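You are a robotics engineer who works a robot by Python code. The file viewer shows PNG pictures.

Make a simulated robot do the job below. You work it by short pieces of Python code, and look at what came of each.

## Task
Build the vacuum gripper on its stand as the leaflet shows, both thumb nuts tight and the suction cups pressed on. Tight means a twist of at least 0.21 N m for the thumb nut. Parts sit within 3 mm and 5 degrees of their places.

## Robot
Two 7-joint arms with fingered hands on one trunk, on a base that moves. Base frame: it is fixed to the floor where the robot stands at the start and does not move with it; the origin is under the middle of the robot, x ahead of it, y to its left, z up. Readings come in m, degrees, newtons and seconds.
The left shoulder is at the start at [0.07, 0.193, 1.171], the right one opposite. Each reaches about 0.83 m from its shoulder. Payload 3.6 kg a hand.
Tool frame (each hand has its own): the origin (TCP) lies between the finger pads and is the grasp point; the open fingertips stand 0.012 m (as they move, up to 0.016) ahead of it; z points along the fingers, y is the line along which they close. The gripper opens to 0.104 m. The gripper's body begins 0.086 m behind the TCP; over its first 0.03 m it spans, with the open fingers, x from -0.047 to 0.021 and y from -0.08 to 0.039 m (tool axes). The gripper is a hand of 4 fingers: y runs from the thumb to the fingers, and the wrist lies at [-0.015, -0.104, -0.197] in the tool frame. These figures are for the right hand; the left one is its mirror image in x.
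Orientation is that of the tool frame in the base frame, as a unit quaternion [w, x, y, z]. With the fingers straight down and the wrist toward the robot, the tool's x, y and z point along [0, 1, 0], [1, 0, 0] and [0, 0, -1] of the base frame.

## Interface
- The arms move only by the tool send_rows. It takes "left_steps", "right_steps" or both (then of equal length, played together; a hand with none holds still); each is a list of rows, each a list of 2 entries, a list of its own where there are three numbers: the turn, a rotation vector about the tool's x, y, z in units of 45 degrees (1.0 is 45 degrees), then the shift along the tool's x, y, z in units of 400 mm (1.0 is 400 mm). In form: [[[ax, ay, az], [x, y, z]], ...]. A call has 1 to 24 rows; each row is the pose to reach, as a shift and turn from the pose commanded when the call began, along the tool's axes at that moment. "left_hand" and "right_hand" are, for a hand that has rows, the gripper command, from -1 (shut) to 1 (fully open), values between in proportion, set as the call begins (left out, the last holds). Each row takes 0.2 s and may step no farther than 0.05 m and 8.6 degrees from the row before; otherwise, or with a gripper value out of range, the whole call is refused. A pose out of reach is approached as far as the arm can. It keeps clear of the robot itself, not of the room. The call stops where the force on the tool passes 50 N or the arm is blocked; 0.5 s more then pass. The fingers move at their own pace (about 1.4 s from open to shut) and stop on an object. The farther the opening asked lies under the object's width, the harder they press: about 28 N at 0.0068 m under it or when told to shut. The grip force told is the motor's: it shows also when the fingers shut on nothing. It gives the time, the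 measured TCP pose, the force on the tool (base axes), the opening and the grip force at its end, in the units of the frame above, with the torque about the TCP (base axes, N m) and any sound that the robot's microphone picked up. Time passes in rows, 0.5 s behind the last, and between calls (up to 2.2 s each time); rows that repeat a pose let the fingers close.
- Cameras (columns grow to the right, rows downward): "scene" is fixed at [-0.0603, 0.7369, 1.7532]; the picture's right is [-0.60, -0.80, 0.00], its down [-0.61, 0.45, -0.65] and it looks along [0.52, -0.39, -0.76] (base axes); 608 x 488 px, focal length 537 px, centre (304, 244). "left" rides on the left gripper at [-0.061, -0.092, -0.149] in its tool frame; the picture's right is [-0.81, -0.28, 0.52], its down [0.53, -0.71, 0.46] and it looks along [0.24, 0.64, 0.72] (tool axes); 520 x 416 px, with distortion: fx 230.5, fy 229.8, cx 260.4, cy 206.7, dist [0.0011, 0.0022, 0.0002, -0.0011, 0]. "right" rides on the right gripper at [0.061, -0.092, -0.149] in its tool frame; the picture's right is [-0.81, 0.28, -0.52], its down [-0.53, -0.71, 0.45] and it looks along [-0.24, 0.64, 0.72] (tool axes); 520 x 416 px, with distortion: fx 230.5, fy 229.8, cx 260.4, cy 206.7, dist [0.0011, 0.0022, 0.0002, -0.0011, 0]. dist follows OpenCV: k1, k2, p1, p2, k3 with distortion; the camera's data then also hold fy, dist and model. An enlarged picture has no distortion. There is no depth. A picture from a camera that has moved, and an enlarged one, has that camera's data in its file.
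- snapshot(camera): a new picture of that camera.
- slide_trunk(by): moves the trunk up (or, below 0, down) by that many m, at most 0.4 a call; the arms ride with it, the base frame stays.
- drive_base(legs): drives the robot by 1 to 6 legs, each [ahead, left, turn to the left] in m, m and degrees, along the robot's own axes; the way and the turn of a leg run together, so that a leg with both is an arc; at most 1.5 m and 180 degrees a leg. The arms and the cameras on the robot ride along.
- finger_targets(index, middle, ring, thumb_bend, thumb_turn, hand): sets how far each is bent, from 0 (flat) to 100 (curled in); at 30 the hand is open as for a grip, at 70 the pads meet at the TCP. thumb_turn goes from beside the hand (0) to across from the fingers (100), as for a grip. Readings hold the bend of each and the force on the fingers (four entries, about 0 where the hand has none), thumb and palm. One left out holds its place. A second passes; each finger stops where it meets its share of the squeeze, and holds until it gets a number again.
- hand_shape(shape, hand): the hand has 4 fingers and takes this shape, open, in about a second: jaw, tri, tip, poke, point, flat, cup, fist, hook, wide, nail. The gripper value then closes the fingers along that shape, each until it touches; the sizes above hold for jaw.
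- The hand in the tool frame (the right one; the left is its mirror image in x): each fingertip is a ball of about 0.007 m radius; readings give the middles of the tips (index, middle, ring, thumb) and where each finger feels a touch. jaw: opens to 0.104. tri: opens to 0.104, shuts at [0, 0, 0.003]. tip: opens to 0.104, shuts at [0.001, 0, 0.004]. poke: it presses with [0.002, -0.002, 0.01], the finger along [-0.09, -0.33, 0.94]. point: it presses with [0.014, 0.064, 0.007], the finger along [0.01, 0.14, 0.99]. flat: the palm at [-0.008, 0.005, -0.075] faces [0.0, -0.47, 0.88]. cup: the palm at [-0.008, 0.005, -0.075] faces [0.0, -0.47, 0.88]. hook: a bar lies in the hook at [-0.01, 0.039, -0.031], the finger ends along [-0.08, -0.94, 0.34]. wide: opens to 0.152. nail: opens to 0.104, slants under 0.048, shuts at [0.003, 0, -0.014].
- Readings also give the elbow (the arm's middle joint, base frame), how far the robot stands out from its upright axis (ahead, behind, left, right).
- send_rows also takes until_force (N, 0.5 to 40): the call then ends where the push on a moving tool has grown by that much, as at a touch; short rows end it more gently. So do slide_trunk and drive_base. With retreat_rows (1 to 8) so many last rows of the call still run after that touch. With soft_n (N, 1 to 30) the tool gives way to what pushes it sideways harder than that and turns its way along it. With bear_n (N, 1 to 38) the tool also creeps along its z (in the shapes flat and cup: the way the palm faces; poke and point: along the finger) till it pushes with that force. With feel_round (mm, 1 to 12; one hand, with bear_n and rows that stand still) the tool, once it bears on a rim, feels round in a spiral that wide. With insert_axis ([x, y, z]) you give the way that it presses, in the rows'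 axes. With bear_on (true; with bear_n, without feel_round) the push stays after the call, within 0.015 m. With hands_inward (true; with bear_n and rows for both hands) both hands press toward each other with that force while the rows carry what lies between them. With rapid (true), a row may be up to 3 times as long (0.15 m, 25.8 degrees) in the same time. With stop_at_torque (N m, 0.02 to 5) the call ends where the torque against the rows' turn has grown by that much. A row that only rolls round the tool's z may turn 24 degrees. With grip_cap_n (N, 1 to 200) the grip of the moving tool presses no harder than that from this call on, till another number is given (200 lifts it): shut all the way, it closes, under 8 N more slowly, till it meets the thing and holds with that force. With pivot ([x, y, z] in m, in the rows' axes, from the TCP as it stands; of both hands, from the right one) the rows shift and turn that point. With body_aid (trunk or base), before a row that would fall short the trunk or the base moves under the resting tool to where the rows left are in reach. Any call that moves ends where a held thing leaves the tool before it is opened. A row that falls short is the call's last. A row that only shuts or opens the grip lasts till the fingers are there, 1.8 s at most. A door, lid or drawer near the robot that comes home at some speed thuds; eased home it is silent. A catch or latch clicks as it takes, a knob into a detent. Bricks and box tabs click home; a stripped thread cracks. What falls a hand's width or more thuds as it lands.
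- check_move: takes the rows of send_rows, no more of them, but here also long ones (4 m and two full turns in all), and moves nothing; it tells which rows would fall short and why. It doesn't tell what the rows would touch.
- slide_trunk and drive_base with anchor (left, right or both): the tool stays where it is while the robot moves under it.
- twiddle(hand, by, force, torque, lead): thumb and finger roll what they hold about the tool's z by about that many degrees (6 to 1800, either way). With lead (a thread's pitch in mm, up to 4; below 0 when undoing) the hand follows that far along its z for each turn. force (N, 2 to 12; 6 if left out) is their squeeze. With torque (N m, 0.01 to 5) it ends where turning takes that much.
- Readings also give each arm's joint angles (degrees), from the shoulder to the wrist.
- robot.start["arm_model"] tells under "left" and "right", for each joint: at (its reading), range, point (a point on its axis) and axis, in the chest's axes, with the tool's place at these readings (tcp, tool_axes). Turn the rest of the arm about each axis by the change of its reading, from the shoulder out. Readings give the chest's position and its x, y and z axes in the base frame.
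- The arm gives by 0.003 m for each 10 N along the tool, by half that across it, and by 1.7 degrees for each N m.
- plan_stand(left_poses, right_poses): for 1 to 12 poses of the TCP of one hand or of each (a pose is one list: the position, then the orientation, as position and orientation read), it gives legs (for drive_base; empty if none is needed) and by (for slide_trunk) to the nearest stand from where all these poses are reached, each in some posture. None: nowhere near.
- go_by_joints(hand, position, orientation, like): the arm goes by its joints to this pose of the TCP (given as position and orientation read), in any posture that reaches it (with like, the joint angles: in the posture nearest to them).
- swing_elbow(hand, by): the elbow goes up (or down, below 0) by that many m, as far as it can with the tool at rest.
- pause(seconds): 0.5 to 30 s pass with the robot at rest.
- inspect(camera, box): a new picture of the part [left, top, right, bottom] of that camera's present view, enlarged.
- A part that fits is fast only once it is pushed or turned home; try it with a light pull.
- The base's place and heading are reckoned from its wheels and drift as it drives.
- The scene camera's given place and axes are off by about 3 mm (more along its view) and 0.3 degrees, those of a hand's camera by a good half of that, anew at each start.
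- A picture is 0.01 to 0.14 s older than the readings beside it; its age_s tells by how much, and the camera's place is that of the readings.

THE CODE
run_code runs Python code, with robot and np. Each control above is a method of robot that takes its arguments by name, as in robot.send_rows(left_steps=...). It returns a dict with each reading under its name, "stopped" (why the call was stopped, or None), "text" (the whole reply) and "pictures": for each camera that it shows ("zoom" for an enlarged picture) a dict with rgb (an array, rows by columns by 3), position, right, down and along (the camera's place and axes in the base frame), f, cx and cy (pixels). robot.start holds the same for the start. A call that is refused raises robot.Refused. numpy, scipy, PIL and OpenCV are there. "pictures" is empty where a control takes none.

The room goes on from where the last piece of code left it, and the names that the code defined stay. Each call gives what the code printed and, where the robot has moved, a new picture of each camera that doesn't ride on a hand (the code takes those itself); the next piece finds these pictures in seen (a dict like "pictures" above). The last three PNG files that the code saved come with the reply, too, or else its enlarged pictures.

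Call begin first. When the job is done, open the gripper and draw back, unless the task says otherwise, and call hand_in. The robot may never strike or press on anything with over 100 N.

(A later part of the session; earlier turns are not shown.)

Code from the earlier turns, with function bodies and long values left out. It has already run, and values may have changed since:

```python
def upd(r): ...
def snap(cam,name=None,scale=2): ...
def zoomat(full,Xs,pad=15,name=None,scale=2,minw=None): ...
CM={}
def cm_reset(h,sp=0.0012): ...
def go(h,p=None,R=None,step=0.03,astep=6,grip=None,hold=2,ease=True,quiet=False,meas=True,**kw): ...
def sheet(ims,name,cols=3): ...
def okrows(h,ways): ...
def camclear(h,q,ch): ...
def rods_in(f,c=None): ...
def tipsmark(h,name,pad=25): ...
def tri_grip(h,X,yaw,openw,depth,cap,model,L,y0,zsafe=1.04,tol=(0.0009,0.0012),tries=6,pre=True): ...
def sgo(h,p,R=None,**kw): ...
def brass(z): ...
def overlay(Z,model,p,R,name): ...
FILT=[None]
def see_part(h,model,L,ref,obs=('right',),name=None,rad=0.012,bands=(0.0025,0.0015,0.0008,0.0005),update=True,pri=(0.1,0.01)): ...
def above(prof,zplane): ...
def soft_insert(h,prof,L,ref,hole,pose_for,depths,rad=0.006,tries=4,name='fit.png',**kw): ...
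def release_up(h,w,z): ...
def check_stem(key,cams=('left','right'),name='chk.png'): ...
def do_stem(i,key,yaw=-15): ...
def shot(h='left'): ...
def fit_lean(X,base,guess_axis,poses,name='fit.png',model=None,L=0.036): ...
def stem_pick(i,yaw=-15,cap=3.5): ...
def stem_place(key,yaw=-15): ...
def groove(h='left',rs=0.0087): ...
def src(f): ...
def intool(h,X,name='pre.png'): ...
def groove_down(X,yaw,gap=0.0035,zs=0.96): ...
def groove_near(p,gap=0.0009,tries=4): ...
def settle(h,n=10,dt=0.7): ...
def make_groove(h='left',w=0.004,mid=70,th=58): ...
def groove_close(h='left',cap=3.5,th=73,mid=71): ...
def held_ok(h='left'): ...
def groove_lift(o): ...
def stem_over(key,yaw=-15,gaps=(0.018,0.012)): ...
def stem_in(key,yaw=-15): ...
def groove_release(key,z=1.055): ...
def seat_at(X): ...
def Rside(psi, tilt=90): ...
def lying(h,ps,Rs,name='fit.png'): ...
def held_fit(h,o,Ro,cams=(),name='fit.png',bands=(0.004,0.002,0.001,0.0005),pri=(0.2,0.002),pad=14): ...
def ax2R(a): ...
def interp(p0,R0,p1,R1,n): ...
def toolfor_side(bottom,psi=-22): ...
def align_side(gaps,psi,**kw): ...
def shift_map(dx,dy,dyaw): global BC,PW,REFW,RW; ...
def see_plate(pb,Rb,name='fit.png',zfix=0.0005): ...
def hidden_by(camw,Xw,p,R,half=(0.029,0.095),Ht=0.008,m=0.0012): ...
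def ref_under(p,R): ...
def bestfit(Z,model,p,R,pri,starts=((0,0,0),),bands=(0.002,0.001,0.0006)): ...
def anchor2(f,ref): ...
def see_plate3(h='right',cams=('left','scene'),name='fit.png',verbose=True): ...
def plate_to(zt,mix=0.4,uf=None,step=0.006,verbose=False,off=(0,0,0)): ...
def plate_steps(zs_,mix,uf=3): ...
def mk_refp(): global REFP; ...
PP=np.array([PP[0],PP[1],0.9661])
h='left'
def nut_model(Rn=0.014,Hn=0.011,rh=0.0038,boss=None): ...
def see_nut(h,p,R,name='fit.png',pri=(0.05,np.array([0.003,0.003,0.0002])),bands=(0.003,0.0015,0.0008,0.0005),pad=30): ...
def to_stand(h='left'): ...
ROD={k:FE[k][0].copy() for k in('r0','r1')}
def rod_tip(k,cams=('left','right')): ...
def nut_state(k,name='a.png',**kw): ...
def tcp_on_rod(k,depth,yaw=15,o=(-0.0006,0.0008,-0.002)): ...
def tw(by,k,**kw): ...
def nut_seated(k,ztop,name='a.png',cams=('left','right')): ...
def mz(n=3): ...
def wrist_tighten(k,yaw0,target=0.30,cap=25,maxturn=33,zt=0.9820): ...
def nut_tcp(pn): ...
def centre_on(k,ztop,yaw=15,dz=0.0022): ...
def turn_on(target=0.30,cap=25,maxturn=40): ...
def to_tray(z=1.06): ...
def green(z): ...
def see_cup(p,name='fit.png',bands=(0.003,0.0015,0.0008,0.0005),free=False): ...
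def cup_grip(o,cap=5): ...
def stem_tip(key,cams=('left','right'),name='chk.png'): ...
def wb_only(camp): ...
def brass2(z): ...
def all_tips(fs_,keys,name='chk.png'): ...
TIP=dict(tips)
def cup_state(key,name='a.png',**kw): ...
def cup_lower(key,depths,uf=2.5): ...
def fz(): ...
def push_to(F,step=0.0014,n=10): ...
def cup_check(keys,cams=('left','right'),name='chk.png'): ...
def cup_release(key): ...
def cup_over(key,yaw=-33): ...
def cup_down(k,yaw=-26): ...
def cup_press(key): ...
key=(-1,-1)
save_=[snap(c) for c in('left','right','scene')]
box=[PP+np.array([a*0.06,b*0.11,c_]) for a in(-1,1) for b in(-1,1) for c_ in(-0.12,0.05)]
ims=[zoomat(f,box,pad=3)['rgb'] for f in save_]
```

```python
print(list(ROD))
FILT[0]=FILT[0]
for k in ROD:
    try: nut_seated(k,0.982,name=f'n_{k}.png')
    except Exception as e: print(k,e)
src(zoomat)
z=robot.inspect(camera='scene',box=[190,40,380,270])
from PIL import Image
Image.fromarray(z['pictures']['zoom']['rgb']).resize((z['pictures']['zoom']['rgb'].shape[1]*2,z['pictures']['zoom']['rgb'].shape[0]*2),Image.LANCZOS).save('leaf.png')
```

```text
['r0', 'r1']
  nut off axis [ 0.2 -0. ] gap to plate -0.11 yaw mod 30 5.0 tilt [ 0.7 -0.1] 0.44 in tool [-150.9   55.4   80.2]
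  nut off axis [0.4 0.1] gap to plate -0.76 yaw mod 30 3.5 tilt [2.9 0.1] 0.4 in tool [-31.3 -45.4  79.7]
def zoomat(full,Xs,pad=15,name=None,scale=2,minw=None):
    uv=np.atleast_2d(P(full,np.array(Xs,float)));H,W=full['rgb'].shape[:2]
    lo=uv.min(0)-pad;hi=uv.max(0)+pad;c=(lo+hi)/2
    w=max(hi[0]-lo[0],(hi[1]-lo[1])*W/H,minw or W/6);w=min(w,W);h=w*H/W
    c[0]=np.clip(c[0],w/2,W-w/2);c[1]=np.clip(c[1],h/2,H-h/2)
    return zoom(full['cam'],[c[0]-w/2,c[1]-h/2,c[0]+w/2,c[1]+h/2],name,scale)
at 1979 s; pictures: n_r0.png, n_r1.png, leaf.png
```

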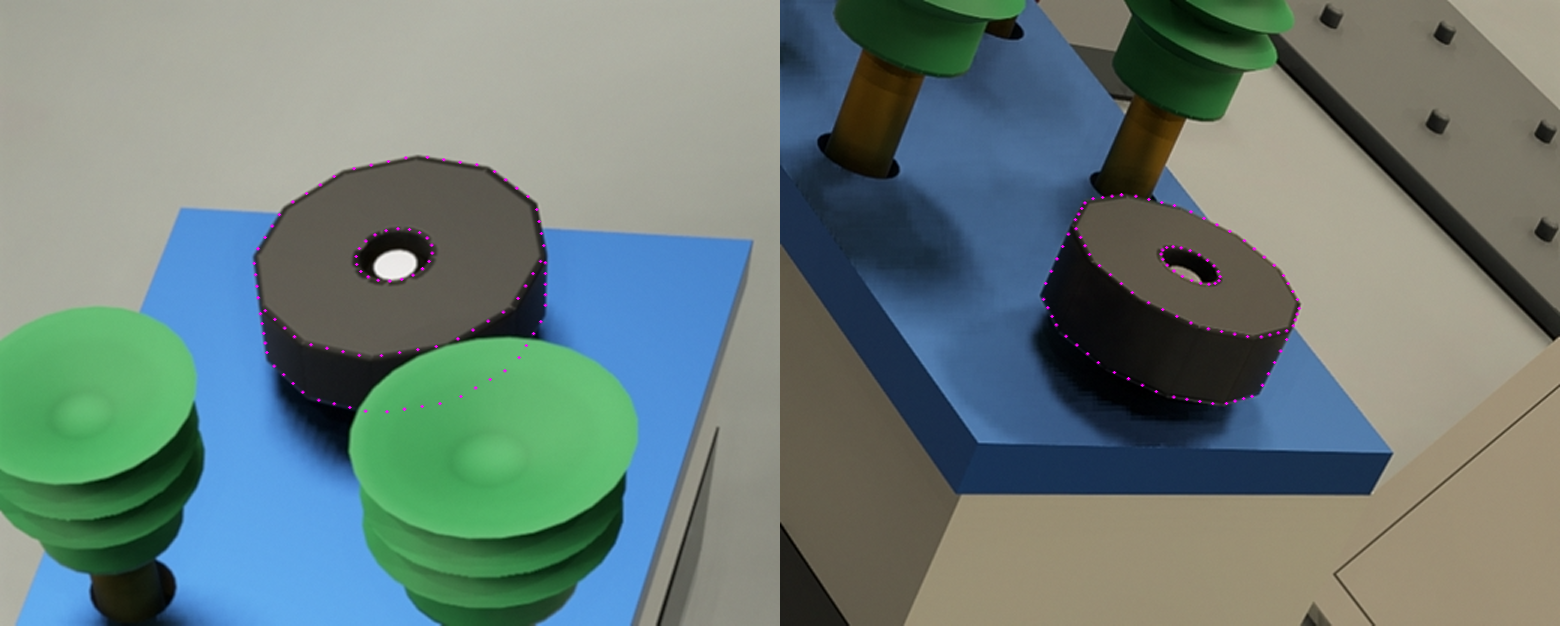

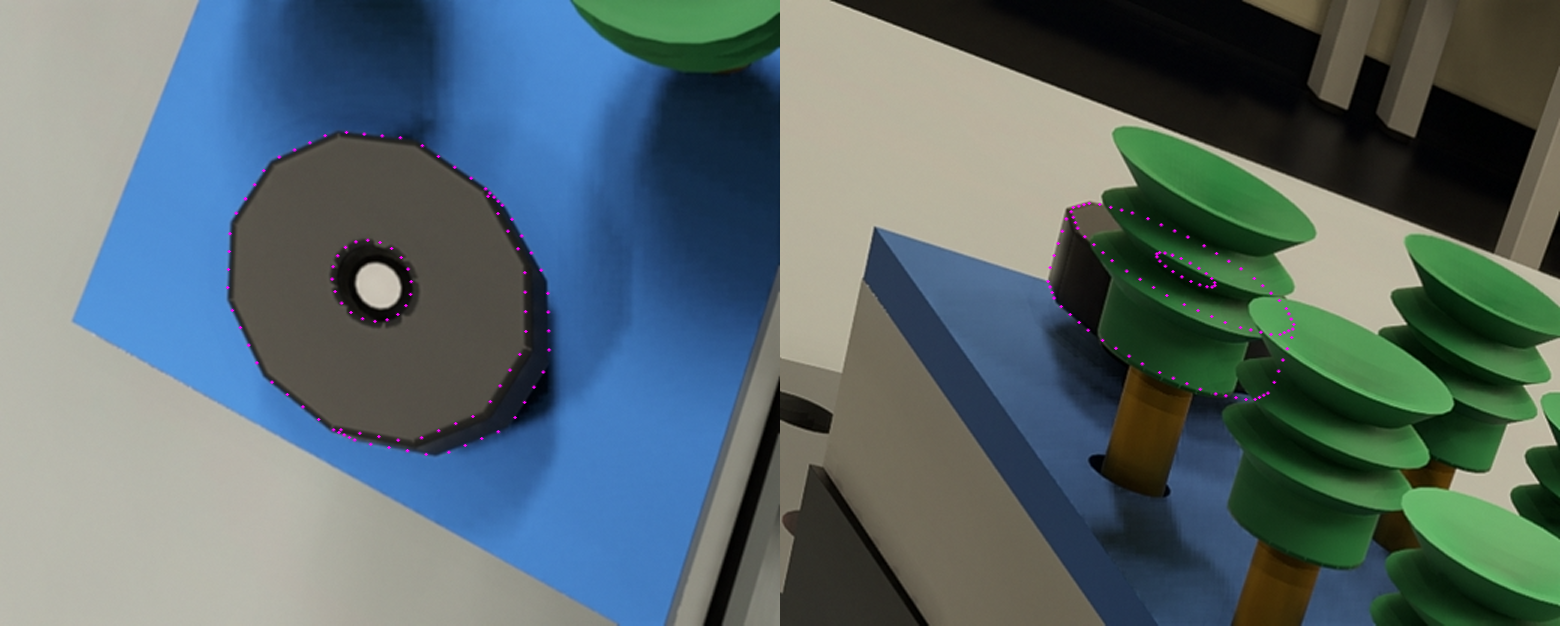

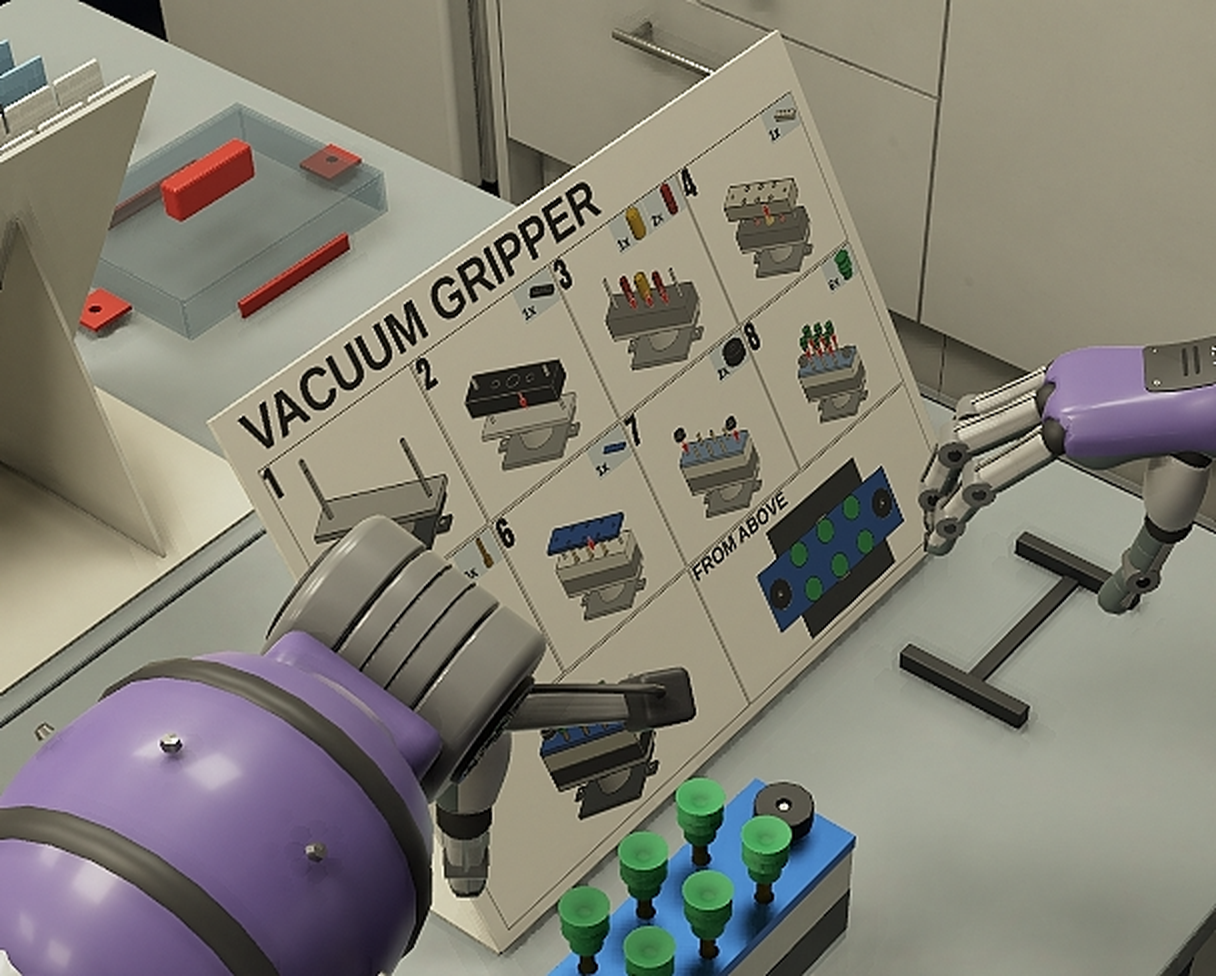

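```python
sgo(h,(0.47,0.47,1.10),-20,quiet=True,hold=0)
sgo(h,(0.43,0.60,1.12),-10,grip=1.0,hold=6)
cm_reset('right');c=CM['right']
tgt=c['p']+np.array([-0.05,-0.10,0.05])
if okrows('right',[(tgt,c['R'])]): go('right',tgt,c['R'],step=0.02,until_force=5,grip=1.0)
r=upd(robot.pause(seconds=3))
for s in('left','right'): print(s,r[s+'_position'],r[s+'_grip_width'],r[s+'_contact_force'])
a=robot.start['pictures']['scene']['rgb'];b=snap('scene')['rgb']
Image.fromarray(np.hstack([a,b])).resize((1824,732),Image.LANCZOS).save('cmp.png')
z=robot.inspect(camera='scene',box=[230,205,385,335]);Image.fromarray(z['pictures']['zoom']['rgb']).save('fin.png')
```

```text
left [0.43   0.599  1.1195] d=[ 0.  -1.  -0.5] 0.5deg F=[0.43, -0.04, -0.02] M=[0.02, 0.04, 0.0] w=0.0986 gf=0.1 q=[101, 64, -87, 125, 69, -63, 40]
right [0.4402 0.0092 1.0692] d=[-1.2  0.  -0.4] 0.0deg F=[0.04, -0.19, 0.04] M=[0.06, 0.0, -0.01] w=0.0982 gf=0.2 q=[22, 124, -67, 118, -134, -37, -147]
left [0.43, 0.599, 1.1194] 0.0986 [-0.3, 0.1, 0.0]
right [0.4402, 0.0094, 1.0691] 0.0982 [-0.5, 0.6, 0.0]
at 1991 s; pictures: scene, cmp.png, fin.png
```

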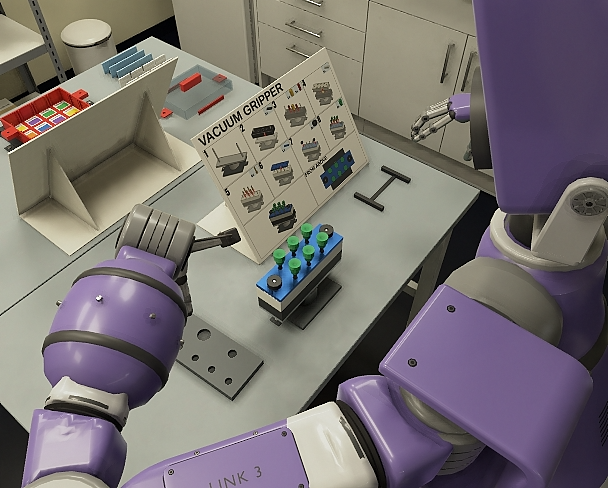

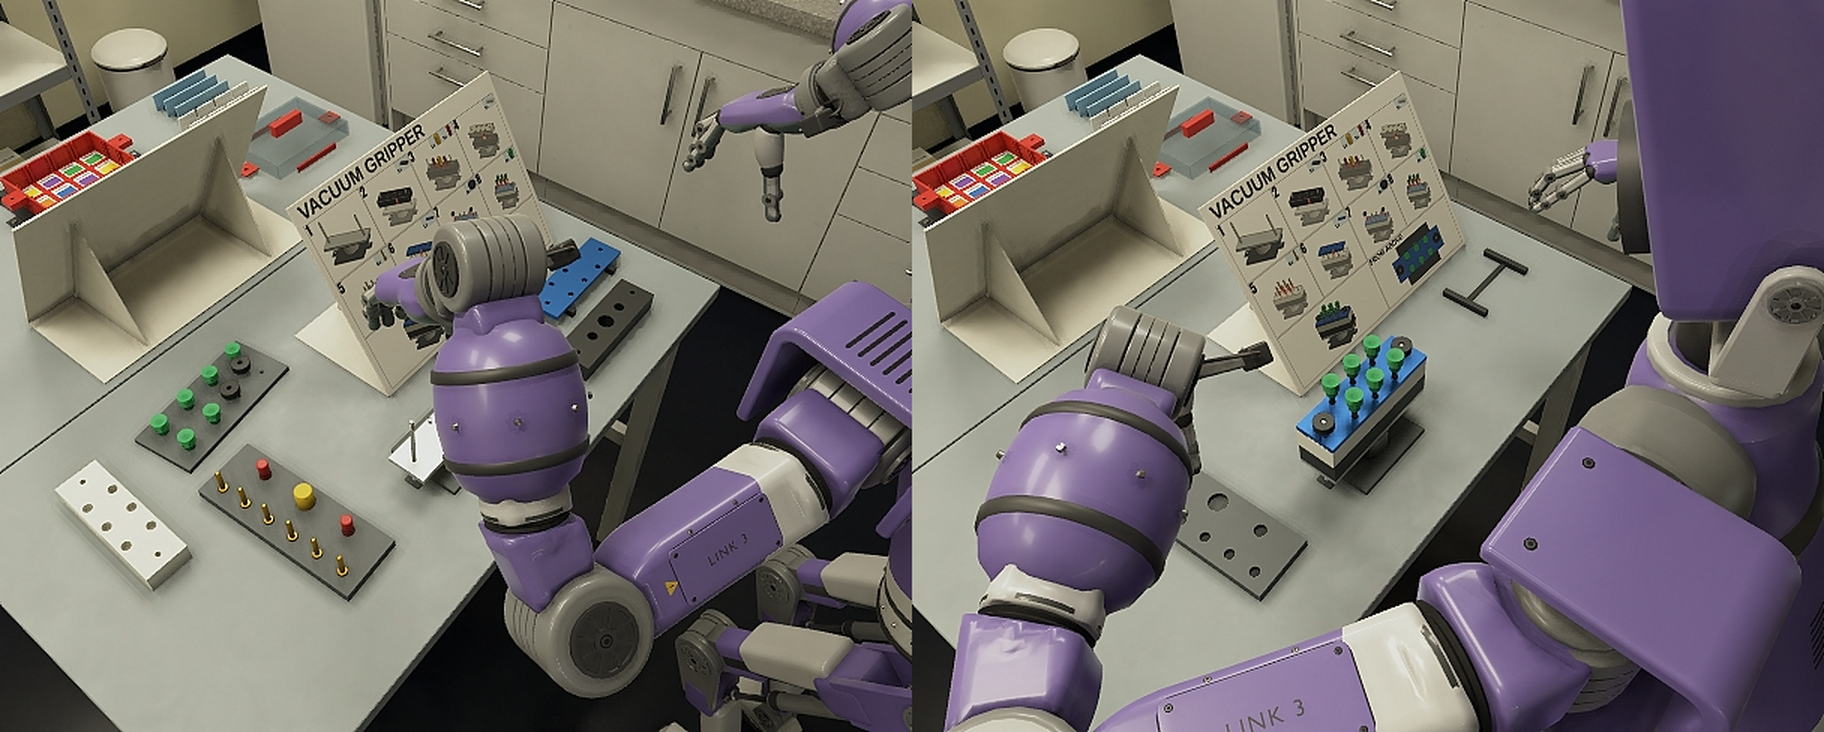

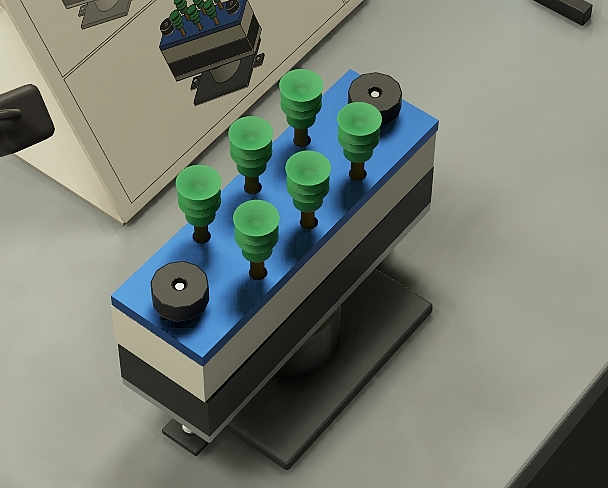

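Request:
hand_in()

```text
Handed in.
```

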